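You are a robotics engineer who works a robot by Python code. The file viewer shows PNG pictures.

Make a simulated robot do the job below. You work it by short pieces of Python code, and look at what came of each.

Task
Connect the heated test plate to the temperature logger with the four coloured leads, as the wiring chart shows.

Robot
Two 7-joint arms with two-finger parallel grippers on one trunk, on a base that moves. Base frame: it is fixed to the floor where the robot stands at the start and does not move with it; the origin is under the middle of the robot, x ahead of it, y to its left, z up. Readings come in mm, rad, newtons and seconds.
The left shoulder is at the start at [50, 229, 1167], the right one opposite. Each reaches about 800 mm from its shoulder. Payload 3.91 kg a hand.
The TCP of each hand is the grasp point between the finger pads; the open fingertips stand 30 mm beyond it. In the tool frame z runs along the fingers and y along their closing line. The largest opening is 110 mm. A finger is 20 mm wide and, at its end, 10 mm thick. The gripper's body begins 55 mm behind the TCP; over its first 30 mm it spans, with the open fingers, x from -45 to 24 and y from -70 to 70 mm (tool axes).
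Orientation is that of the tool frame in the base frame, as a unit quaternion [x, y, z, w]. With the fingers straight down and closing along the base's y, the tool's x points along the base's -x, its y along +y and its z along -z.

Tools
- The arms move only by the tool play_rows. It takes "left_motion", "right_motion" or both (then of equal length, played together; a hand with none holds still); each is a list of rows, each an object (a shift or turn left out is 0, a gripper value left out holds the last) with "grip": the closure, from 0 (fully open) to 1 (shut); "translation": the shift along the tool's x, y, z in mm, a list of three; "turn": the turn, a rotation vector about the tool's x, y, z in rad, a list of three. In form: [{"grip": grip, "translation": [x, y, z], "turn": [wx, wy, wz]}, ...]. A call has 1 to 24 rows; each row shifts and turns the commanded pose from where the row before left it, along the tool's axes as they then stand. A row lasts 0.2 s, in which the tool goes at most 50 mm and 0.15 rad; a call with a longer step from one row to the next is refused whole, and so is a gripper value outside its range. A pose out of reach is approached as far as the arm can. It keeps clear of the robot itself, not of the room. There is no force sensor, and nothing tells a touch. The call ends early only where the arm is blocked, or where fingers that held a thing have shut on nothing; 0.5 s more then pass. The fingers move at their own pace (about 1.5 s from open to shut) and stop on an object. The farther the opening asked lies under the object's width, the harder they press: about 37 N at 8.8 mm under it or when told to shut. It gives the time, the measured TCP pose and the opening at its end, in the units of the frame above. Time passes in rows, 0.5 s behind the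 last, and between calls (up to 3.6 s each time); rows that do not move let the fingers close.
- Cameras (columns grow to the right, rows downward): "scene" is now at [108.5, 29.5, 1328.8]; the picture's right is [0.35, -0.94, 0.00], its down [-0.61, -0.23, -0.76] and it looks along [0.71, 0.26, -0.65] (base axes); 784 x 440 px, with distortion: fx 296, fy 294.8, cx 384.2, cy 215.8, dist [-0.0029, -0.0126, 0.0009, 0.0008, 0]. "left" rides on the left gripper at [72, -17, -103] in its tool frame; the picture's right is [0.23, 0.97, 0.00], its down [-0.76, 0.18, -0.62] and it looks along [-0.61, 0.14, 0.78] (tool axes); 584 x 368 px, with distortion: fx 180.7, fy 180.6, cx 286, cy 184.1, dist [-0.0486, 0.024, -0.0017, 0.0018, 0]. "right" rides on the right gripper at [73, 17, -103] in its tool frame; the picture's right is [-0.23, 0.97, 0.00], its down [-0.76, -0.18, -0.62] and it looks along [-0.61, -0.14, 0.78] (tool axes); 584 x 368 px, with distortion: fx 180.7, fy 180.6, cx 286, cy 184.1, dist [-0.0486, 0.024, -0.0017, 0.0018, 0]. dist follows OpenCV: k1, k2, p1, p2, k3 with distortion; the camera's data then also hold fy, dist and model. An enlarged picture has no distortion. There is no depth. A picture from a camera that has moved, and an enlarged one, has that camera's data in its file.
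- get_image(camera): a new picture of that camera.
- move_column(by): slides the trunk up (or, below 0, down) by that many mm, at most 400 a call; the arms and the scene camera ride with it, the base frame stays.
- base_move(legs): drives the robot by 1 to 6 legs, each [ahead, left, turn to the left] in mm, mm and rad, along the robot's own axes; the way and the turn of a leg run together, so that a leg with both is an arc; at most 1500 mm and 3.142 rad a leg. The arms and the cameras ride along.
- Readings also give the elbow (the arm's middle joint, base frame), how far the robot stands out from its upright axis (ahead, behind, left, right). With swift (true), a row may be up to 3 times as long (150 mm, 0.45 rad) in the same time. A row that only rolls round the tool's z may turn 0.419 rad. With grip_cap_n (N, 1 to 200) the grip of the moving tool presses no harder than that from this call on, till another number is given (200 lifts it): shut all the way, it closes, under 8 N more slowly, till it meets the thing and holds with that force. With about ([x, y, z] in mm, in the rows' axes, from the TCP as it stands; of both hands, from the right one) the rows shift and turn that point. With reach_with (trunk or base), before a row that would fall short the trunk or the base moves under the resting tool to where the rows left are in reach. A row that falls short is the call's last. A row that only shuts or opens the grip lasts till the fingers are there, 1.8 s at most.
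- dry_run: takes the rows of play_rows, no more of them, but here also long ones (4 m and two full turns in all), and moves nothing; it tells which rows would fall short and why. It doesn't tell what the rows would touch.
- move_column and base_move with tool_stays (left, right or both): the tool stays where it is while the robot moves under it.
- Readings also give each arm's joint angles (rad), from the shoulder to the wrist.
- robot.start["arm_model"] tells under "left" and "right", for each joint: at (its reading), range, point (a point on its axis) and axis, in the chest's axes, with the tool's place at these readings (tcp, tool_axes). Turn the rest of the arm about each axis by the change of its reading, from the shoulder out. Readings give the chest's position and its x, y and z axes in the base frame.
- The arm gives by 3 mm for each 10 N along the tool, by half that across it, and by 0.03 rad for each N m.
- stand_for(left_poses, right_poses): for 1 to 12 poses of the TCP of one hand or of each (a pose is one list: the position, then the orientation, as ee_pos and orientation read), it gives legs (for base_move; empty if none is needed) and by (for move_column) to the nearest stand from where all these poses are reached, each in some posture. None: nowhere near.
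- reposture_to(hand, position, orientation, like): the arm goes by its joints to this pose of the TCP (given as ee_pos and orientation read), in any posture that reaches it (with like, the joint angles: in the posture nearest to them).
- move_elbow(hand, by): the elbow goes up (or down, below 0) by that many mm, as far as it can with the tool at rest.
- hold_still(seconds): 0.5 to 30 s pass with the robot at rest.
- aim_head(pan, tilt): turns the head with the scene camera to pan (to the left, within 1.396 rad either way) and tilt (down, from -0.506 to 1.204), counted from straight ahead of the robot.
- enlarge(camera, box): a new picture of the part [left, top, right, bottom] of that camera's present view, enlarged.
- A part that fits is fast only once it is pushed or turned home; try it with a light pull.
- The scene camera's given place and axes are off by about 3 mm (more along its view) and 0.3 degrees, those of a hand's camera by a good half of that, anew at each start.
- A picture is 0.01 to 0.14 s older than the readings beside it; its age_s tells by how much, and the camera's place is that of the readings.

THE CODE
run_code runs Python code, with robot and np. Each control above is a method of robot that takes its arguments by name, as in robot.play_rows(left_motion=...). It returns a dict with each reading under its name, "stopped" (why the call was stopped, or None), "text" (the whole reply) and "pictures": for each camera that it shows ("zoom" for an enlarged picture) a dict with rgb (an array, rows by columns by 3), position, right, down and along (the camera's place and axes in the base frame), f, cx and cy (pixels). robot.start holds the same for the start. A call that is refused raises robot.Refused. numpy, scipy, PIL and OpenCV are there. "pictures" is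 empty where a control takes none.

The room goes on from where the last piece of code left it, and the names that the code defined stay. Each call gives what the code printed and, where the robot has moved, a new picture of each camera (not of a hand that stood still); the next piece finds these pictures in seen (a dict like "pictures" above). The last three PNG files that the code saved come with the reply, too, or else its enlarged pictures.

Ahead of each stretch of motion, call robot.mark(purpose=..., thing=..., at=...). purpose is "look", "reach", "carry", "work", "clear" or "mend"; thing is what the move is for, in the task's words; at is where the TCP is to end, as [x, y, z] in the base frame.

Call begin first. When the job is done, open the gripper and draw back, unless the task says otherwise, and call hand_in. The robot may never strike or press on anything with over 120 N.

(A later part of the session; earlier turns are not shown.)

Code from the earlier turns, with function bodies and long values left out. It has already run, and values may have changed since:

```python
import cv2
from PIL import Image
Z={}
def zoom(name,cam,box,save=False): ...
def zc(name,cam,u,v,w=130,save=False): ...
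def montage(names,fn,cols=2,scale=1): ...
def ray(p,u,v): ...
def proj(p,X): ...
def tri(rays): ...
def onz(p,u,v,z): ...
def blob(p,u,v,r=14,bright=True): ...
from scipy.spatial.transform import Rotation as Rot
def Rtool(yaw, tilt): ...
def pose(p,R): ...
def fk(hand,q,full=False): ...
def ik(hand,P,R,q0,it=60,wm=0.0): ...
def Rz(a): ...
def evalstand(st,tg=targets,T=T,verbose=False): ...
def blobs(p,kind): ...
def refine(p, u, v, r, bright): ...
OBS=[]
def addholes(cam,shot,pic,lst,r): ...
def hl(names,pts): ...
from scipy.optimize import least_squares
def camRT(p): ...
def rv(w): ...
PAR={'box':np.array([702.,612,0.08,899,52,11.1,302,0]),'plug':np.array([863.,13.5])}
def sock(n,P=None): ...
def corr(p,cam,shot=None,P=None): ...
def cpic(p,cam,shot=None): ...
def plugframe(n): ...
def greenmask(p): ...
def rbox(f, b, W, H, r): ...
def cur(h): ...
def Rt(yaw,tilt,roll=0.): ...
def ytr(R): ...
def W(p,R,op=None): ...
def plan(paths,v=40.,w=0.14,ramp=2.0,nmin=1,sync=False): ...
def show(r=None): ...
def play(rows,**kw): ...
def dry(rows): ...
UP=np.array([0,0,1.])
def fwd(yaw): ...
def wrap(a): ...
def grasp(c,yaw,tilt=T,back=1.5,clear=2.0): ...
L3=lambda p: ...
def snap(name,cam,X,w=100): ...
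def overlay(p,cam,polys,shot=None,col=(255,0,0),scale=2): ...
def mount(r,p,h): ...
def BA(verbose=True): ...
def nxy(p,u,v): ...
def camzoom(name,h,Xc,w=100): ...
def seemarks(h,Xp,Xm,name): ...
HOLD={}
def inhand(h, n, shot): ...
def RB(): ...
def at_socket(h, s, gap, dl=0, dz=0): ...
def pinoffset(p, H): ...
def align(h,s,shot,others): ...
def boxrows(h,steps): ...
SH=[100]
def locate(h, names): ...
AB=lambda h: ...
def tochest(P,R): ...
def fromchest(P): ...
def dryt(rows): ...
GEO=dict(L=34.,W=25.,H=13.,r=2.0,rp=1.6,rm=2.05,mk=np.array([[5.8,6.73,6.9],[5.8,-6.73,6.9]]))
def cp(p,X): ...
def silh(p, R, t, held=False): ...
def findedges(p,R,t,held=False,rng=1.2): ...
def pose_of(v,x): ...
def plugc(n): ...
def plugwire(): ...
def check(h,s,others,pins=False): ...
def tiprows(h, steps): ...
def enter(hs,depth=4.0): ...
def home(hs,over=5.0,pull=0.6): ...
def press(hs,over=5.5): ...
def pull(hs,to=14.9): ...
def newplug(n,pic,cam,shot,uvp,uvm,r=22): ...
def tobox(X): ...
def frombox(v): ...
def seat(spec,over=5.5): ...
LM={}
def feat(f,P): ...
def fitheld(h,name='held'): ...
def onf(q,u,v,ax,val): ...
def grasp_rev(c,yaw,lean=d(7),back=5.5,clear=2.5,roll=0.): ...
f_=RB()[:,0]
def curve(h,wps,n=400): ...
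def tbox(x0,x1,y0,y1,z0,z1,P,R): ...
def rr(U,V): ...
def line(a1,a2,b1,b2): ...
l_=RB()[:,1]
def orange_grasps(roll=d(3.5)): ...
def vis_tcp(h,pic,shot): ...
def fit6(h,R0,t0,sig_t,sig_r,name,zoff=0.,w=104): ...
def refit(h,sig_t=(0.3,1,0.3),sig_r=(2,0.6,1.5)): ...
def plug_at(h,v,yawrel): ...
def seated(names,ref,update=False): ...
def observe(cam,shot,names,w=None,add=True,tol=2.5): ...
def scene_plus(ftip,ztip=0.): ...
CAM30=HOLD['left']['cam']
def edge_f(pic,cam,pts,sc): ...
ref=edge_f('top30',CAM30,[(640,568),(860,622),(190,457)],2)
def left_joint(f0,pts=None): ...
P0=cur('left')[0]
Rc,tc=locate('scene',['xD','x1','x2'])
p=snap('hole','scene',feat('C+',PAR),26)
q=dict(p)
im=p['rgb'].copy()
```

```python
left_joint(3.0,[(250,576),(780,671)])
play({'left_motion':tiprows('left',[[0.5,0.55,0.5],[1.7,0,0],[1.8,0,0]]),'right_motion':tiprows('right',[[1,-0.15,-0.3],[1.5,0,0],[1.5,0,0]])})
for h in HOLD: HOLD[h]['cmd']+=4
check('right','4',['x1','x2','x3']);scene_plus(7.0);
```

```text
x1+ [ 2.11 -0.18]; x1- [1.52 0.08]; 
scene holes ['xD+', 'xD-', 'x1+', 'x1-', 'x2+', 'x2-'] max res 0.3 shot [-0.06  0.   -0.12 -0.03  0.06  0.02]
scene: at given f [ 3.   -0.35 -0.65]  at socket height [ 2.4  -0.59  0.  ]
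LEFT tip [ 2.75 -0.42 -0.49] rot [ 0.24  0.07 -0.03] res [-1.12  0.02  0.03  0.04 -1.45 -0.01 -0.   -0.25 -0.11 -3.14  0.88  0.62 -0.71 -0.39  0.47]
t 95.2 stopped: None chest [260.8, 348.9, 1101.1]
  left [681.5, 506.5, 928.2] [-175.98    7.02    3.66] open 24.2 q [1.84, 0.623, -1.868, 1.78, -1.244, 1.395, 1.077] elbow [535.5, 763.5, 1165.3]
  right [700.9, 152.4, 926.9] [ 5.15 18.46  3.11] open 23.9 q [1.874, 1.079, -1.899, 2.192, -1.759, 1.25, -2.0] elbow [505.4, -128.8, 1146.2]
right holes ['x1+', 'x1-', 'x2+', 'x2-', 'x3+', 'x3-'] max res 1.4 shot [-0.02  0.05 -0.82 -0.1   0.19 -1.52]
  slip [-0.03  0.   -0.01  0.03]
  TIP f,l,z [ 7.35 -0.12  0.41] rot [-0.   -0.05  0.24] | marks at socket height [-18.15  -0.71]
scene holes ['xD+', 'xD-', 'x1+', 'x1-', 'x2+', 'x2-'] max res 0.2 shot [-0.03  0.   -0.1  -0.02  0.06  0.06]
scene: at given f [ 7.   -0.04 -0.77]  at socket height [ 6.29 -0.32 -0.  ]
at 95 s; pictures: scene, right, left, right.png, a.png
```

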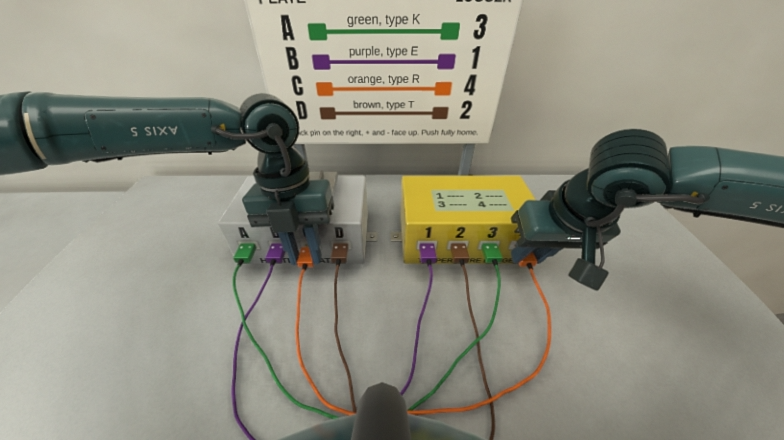

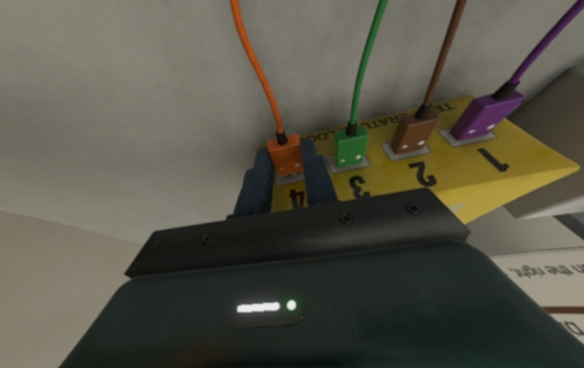

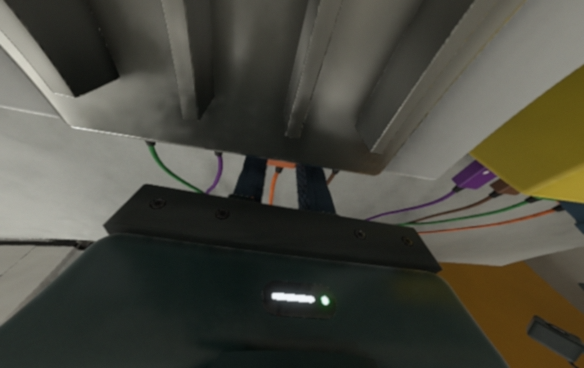

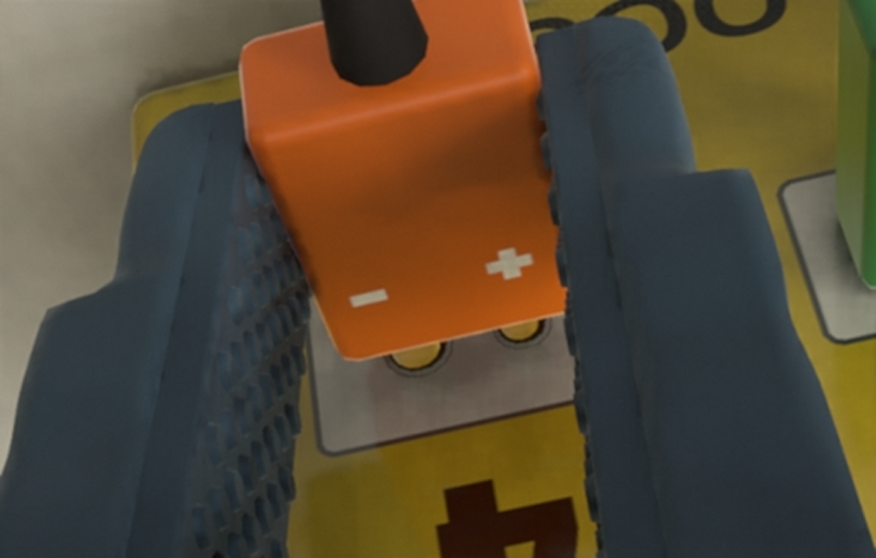

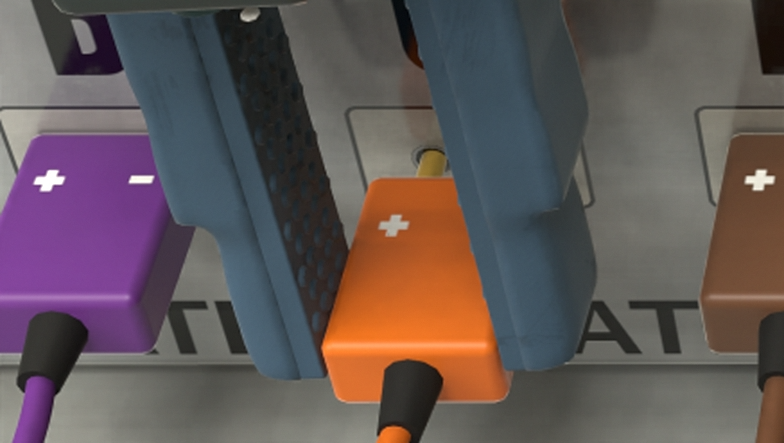

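```python
HOLD['left']['cmd']=7.7;HOLD['right']['cmd']=8.2
HOLD['left']['e']=np.array([6.6,-0.2,-0.4]);HOLD['right']['e'][2]=0.2
press(['left','right'],5.5)
check('right','4',['x1','x2','x3']);scene_plus(15.4);
```

```text
t 96.7 stopped: None chest [258.0, 348.4, 1101.5]
  left [690.9, 508.1, 928.3] [-175.97    7.13    3.77] open 24.2 q [1.829, 0.607, -1.864, 1.731, -1.239, 1.403, 1.042] elbow [540.0, 758.2, 1163.2]
  right [707.9, 153.4, 926.5] [ 4.87 18.21  2.82] open 23.9 q [1.866, 1.054, -1.894, 2.154, -1.749, 1.248, -2.014] elbow [511.3, -121.7, 1144.8]
right holes ['x1+', 'x1-', 'x2+', 'x2-', 'x3+', 'x3-'] max res 1.8 shot [ 1.36  0.09 -0.12 -0.26 -0.11 -0.48]
  slip [-0.03  0.01 -0.01  0.03]
  TIP f,l,z [15.01  0.26  0.31] rot [-0.1   0.28  0.06] | marks at socket height [-10.39  -0.26]
scene holes ['xD+', 'xD-', 'x1+', 'x1-', 'x2+', 'x2-'] max res 0.3 shot [-0.04 -0.01 -0.1   0.    0.08  0.02]
scene: at given f [15.4  -0.19 -0.1 ]  at socket height [15.31 -0.23  0.  ]
at 97 s; pictures: scene, right, left, right.png, a.png
```

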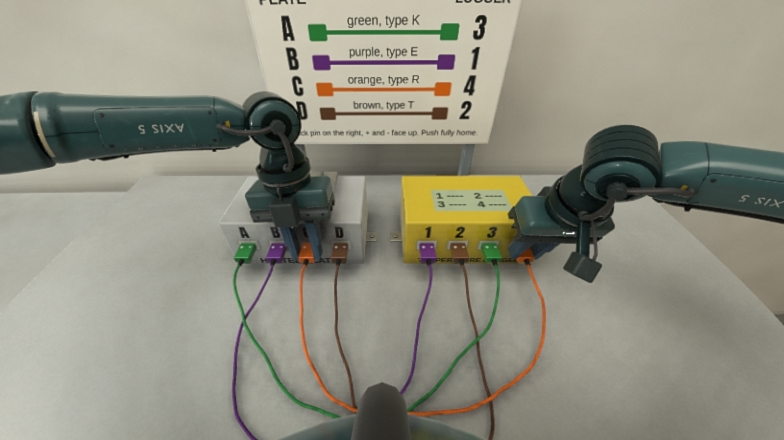

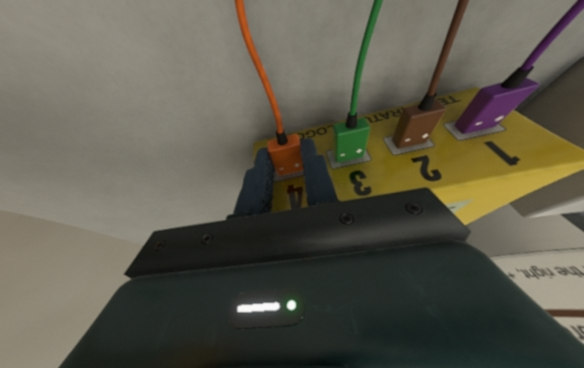

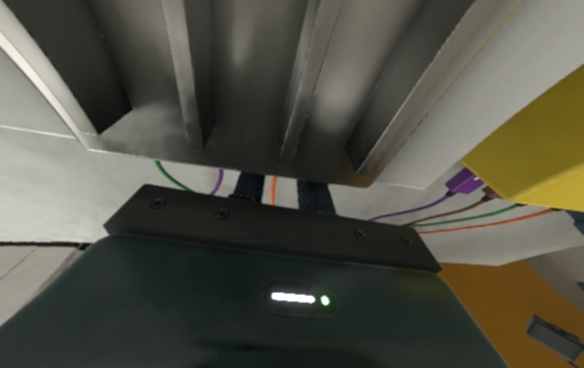

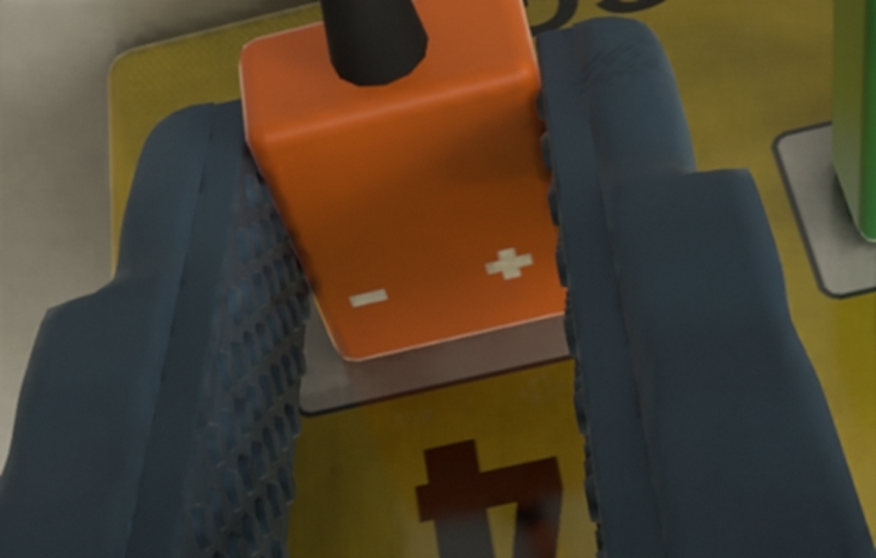

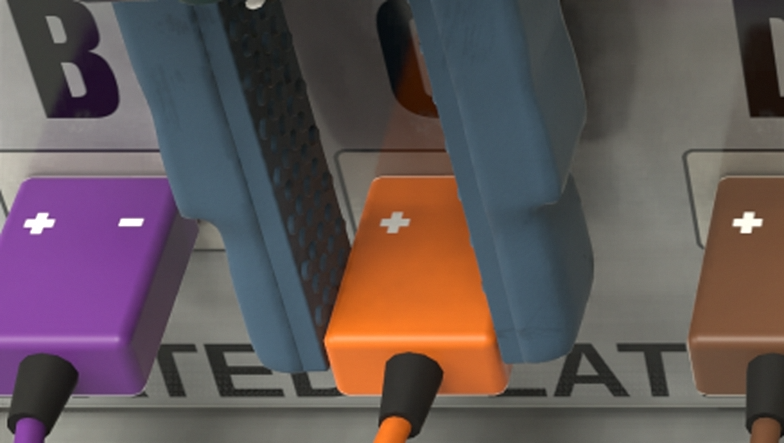

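```python
pull(['left','right'],14.9)
check('right','4',['x1','x2','x3']);scene_plus(15.4);
```

```text
t 97.5 stopped: None chest [260.9, 348.8, 1100.0]
  left [690.8, 508.1, 928.2] [-175.99    6.79    3.67] open 24.2 q [1.833, 0.611, -1.864, 1.745, -1.244, 1.401, 1.052] elbow [536.9, 762.0, 1164.7]
  right [707.9, 153.4, 926.4] [ 4.89 18.33  2.93] open 23.9 q [1.866, 1.059, -1.892, 2.162, -1.754, 1.251, -2.007] elbow [511.8, -124.6, 1140.6]
right holes ['x1+', 'x1-', 'x2+', 'x2-', 'x3+', 'x3-'] max res 2.0 shot [ 0.72  0.97  0.7  -1.19 -2.55 -1.09]
  slip [-0.03  0.01 -0.01  0.03]
  TIP f,l,z [15.    0.22  0.39] rot [-0.11  0.17  0.01] | marks at socket height [-10.38  -0.27]
scene holes ['xD+', 'xD-', 'x1+', 'x1-', 'x2+', 'x2-'] max res 0.2 shot [-0.02 -0.02 -0.33 -0.02  0.01  0.32]
scene: at given f [15.4  -0.18 -0.03]  at socket height [15.37 -0.19  0.  ]
at 98 s; pictures: scene, right.png, a.png
```

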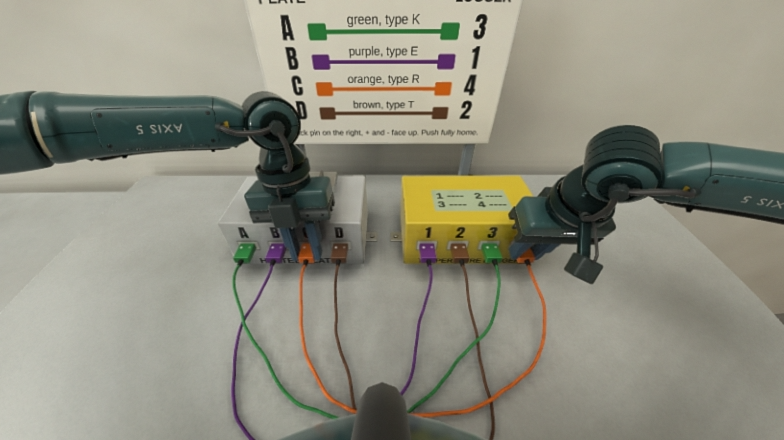

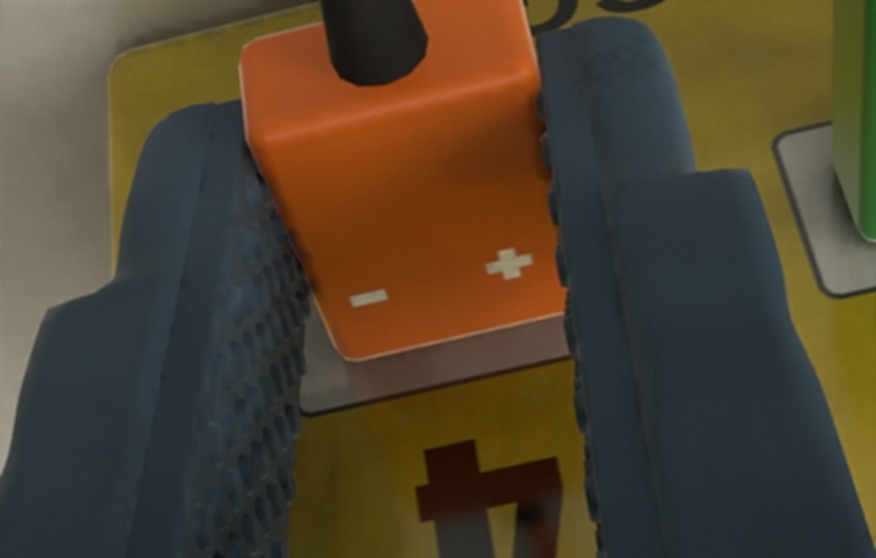

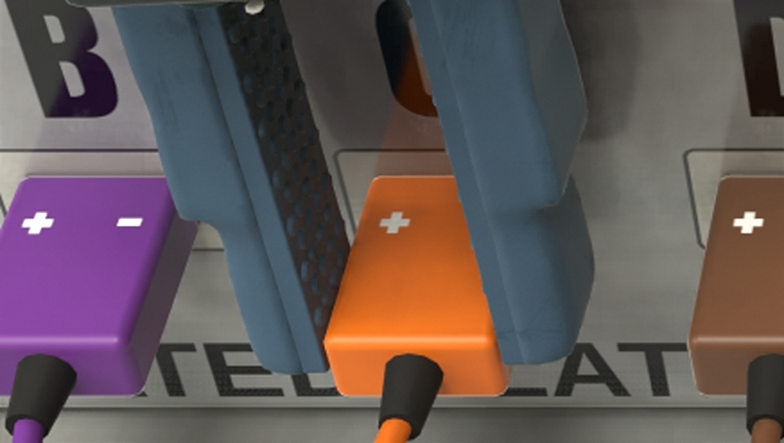

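```python
Pl,Rl=cur('left');Pr,Rr=cur('right')
EL=Pl+UP*150-70*f_+150*l_;ER=Pr+UP*150-30*f_-110*l_
robot.mark(purpose="clear",thing="orange lead's plugs and the connected leads",at=L3(EL))
play({'left_motion':[{'grip':1-35/110}],'right_motion':[{'grip':1-35/110}]})
Pl,Rl=cur('left');Pr,Rr=cur('right')
rows=plan({'left':[W(Pl+UP*30-8*f_,Rl,35),W(Pl+UP*85-30*f_,Rl,35),W(EL,Rl,110)],'right':[W(Pr+UP*30-8*f_,Rr,35),W(Pr+UP*85-22*f_,Rr,35),W(ER,Rr,110)]},v=32,sync=True)
dryt(rows);assert 'every row is in reach' in robot.dry_run(**rows)
play(rows)
seated('ABCD1234',['xA','xD','x1','x3'])
zoom('fin','scene',[205,130,565,332],True)
zc('fa','scene',293,245,150);zc('fb','scene',474,245,150);montage(['fa','fb'],'m.png')
```

```text
t 98.2 stopped: None chest [260.9, 348.7, 1100.1]
  left [693.0, 507.5, 929.9] [-175.99    6.45    3.91] open 35.1 q [1.834, 0.614, -1.861, 1.745, -1.246, 1.398, 1.051] elbow [536.5, 760.0, 1166.0]
  right [710.7, 154.5, 926.4] [ 4.89 18.45  2.92] open 34.9 q [1.864, 1.058, -1.892, 2.161, -1.758, 1.248, -2.007] elbow [508.9, -124.6, 1145.3]
10 every row is in reach ['every row is in reach']
t 100.6 stopped: None chest [261.0, 348.8, 1100.3]
  left [605.4, 652.5, 1075.4] [-175.85    6.69    4.12] open 109.7 q [2.168, 1.101, -1.756, 1.925, -1.054, 1.827, 0.869] elbow [403.2, 855.4, 1186.4]
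  right [684.2, 38.5, 1075.7] [ 5.15 18.46  3.11] open 110.0 q [2.161, 1.358, -1.682, 2.054, -1.407, 1.642, -2.433] elbow [423.8, -165.9, 1148.1]
scene holes ['xA+', 'xA-', 'xD+', 'xD-', 'x1+', 'x1-', 'x3+', 'x3-'] max res 0.2 shot [-0.01 -0.01 -0.04  0.01  0.15 -0.02]
{'xA+': array([15.44, -0.05]), 'xA-': array([15.44, -0.04]), 'xB+': array([15.35,  0.2 ]), 'xB-': array([15.35,  0.2 ]), 'xC+': array([15.32, -0.17]), 'xC-': array([15.32, -0.17]), 'xD+': array([15.41, -0.  ]), 'xD-': array([15.33, -0.01]), 'x1+': array([15.39,  0.25]), 'x1-': array([15.38,  0.25]), 'x2+': array([15.35, -0.  ]), 'x2-': array([15.31, -0.02]), 'x3+': array([15.52, -0.12]), 'x3-': array([15.47, -0.13]), 'x4+': array([15.47,  0.13]), 'x4-': array([15.47,  0.08])}
at 101 s; pictures: scene, right, left, fin.png, m.png
```

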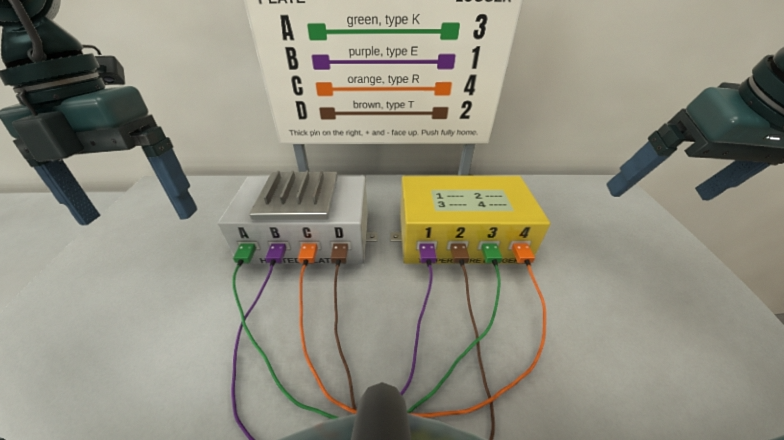

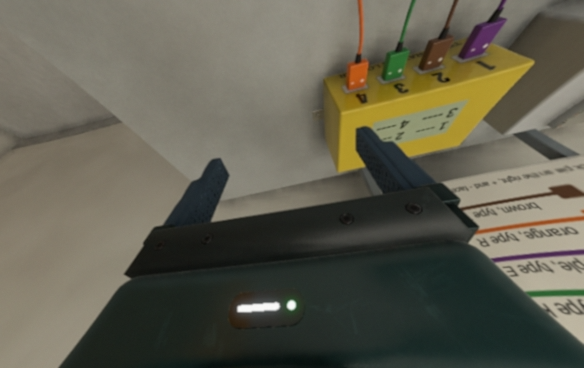

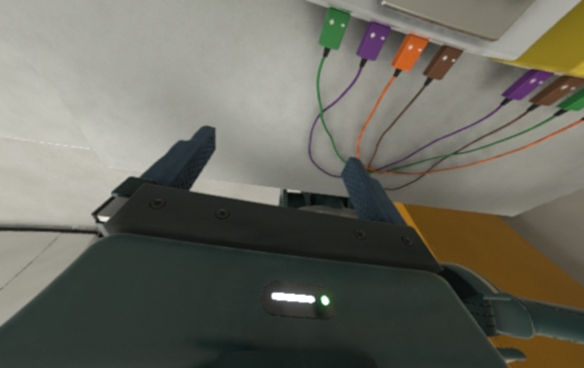

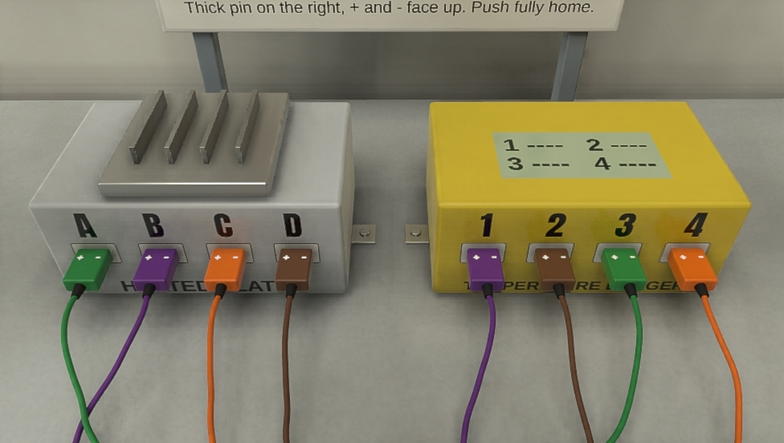

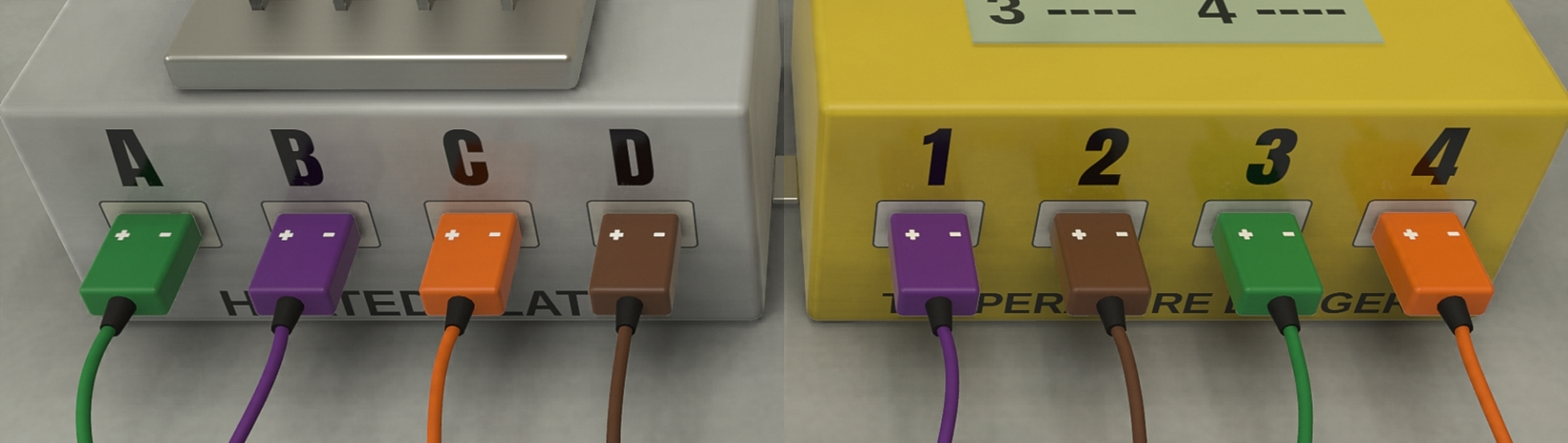

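```python
zoom('g1','left',[305,0,405,63]);zoom('g2','left',[380,22,480,85]);zoom('g3','right',[330,45,420,102]);zoom('g4','right',[410,15,510,78])
montage(['g1','g2','g3','g4'],'m.png',2,1.3);print(tobox(Z['g1']['position']))
```

```text
[ -8.93  73.06 317.86]
at 101 s; pictures: m.png
```

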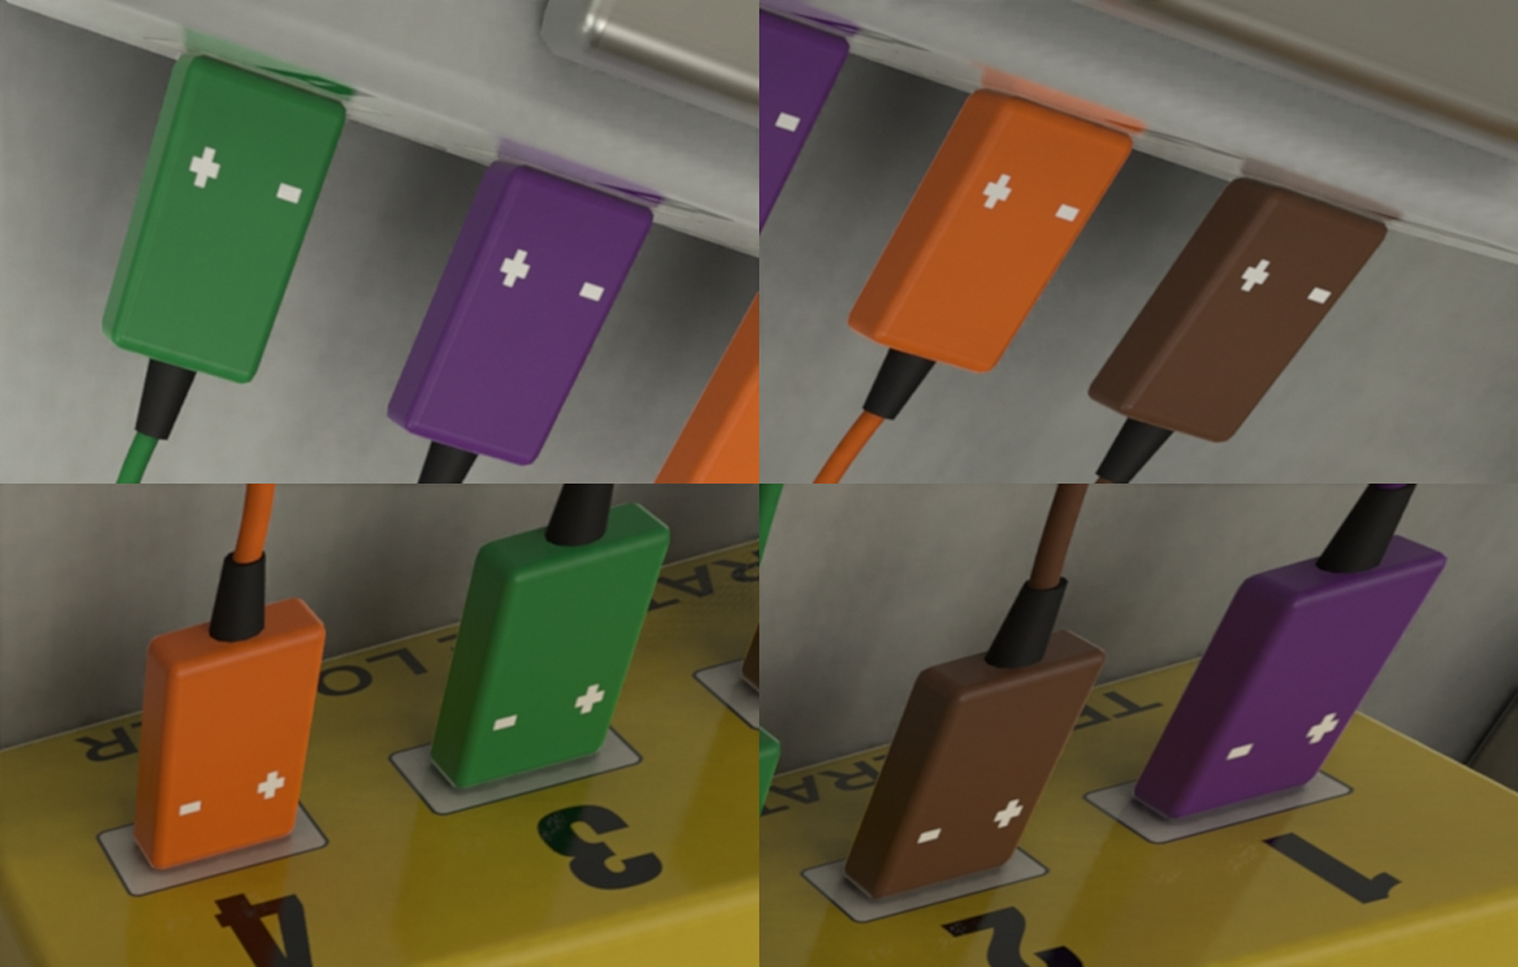

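Request:
hand_in()

```text
Handed in.
```

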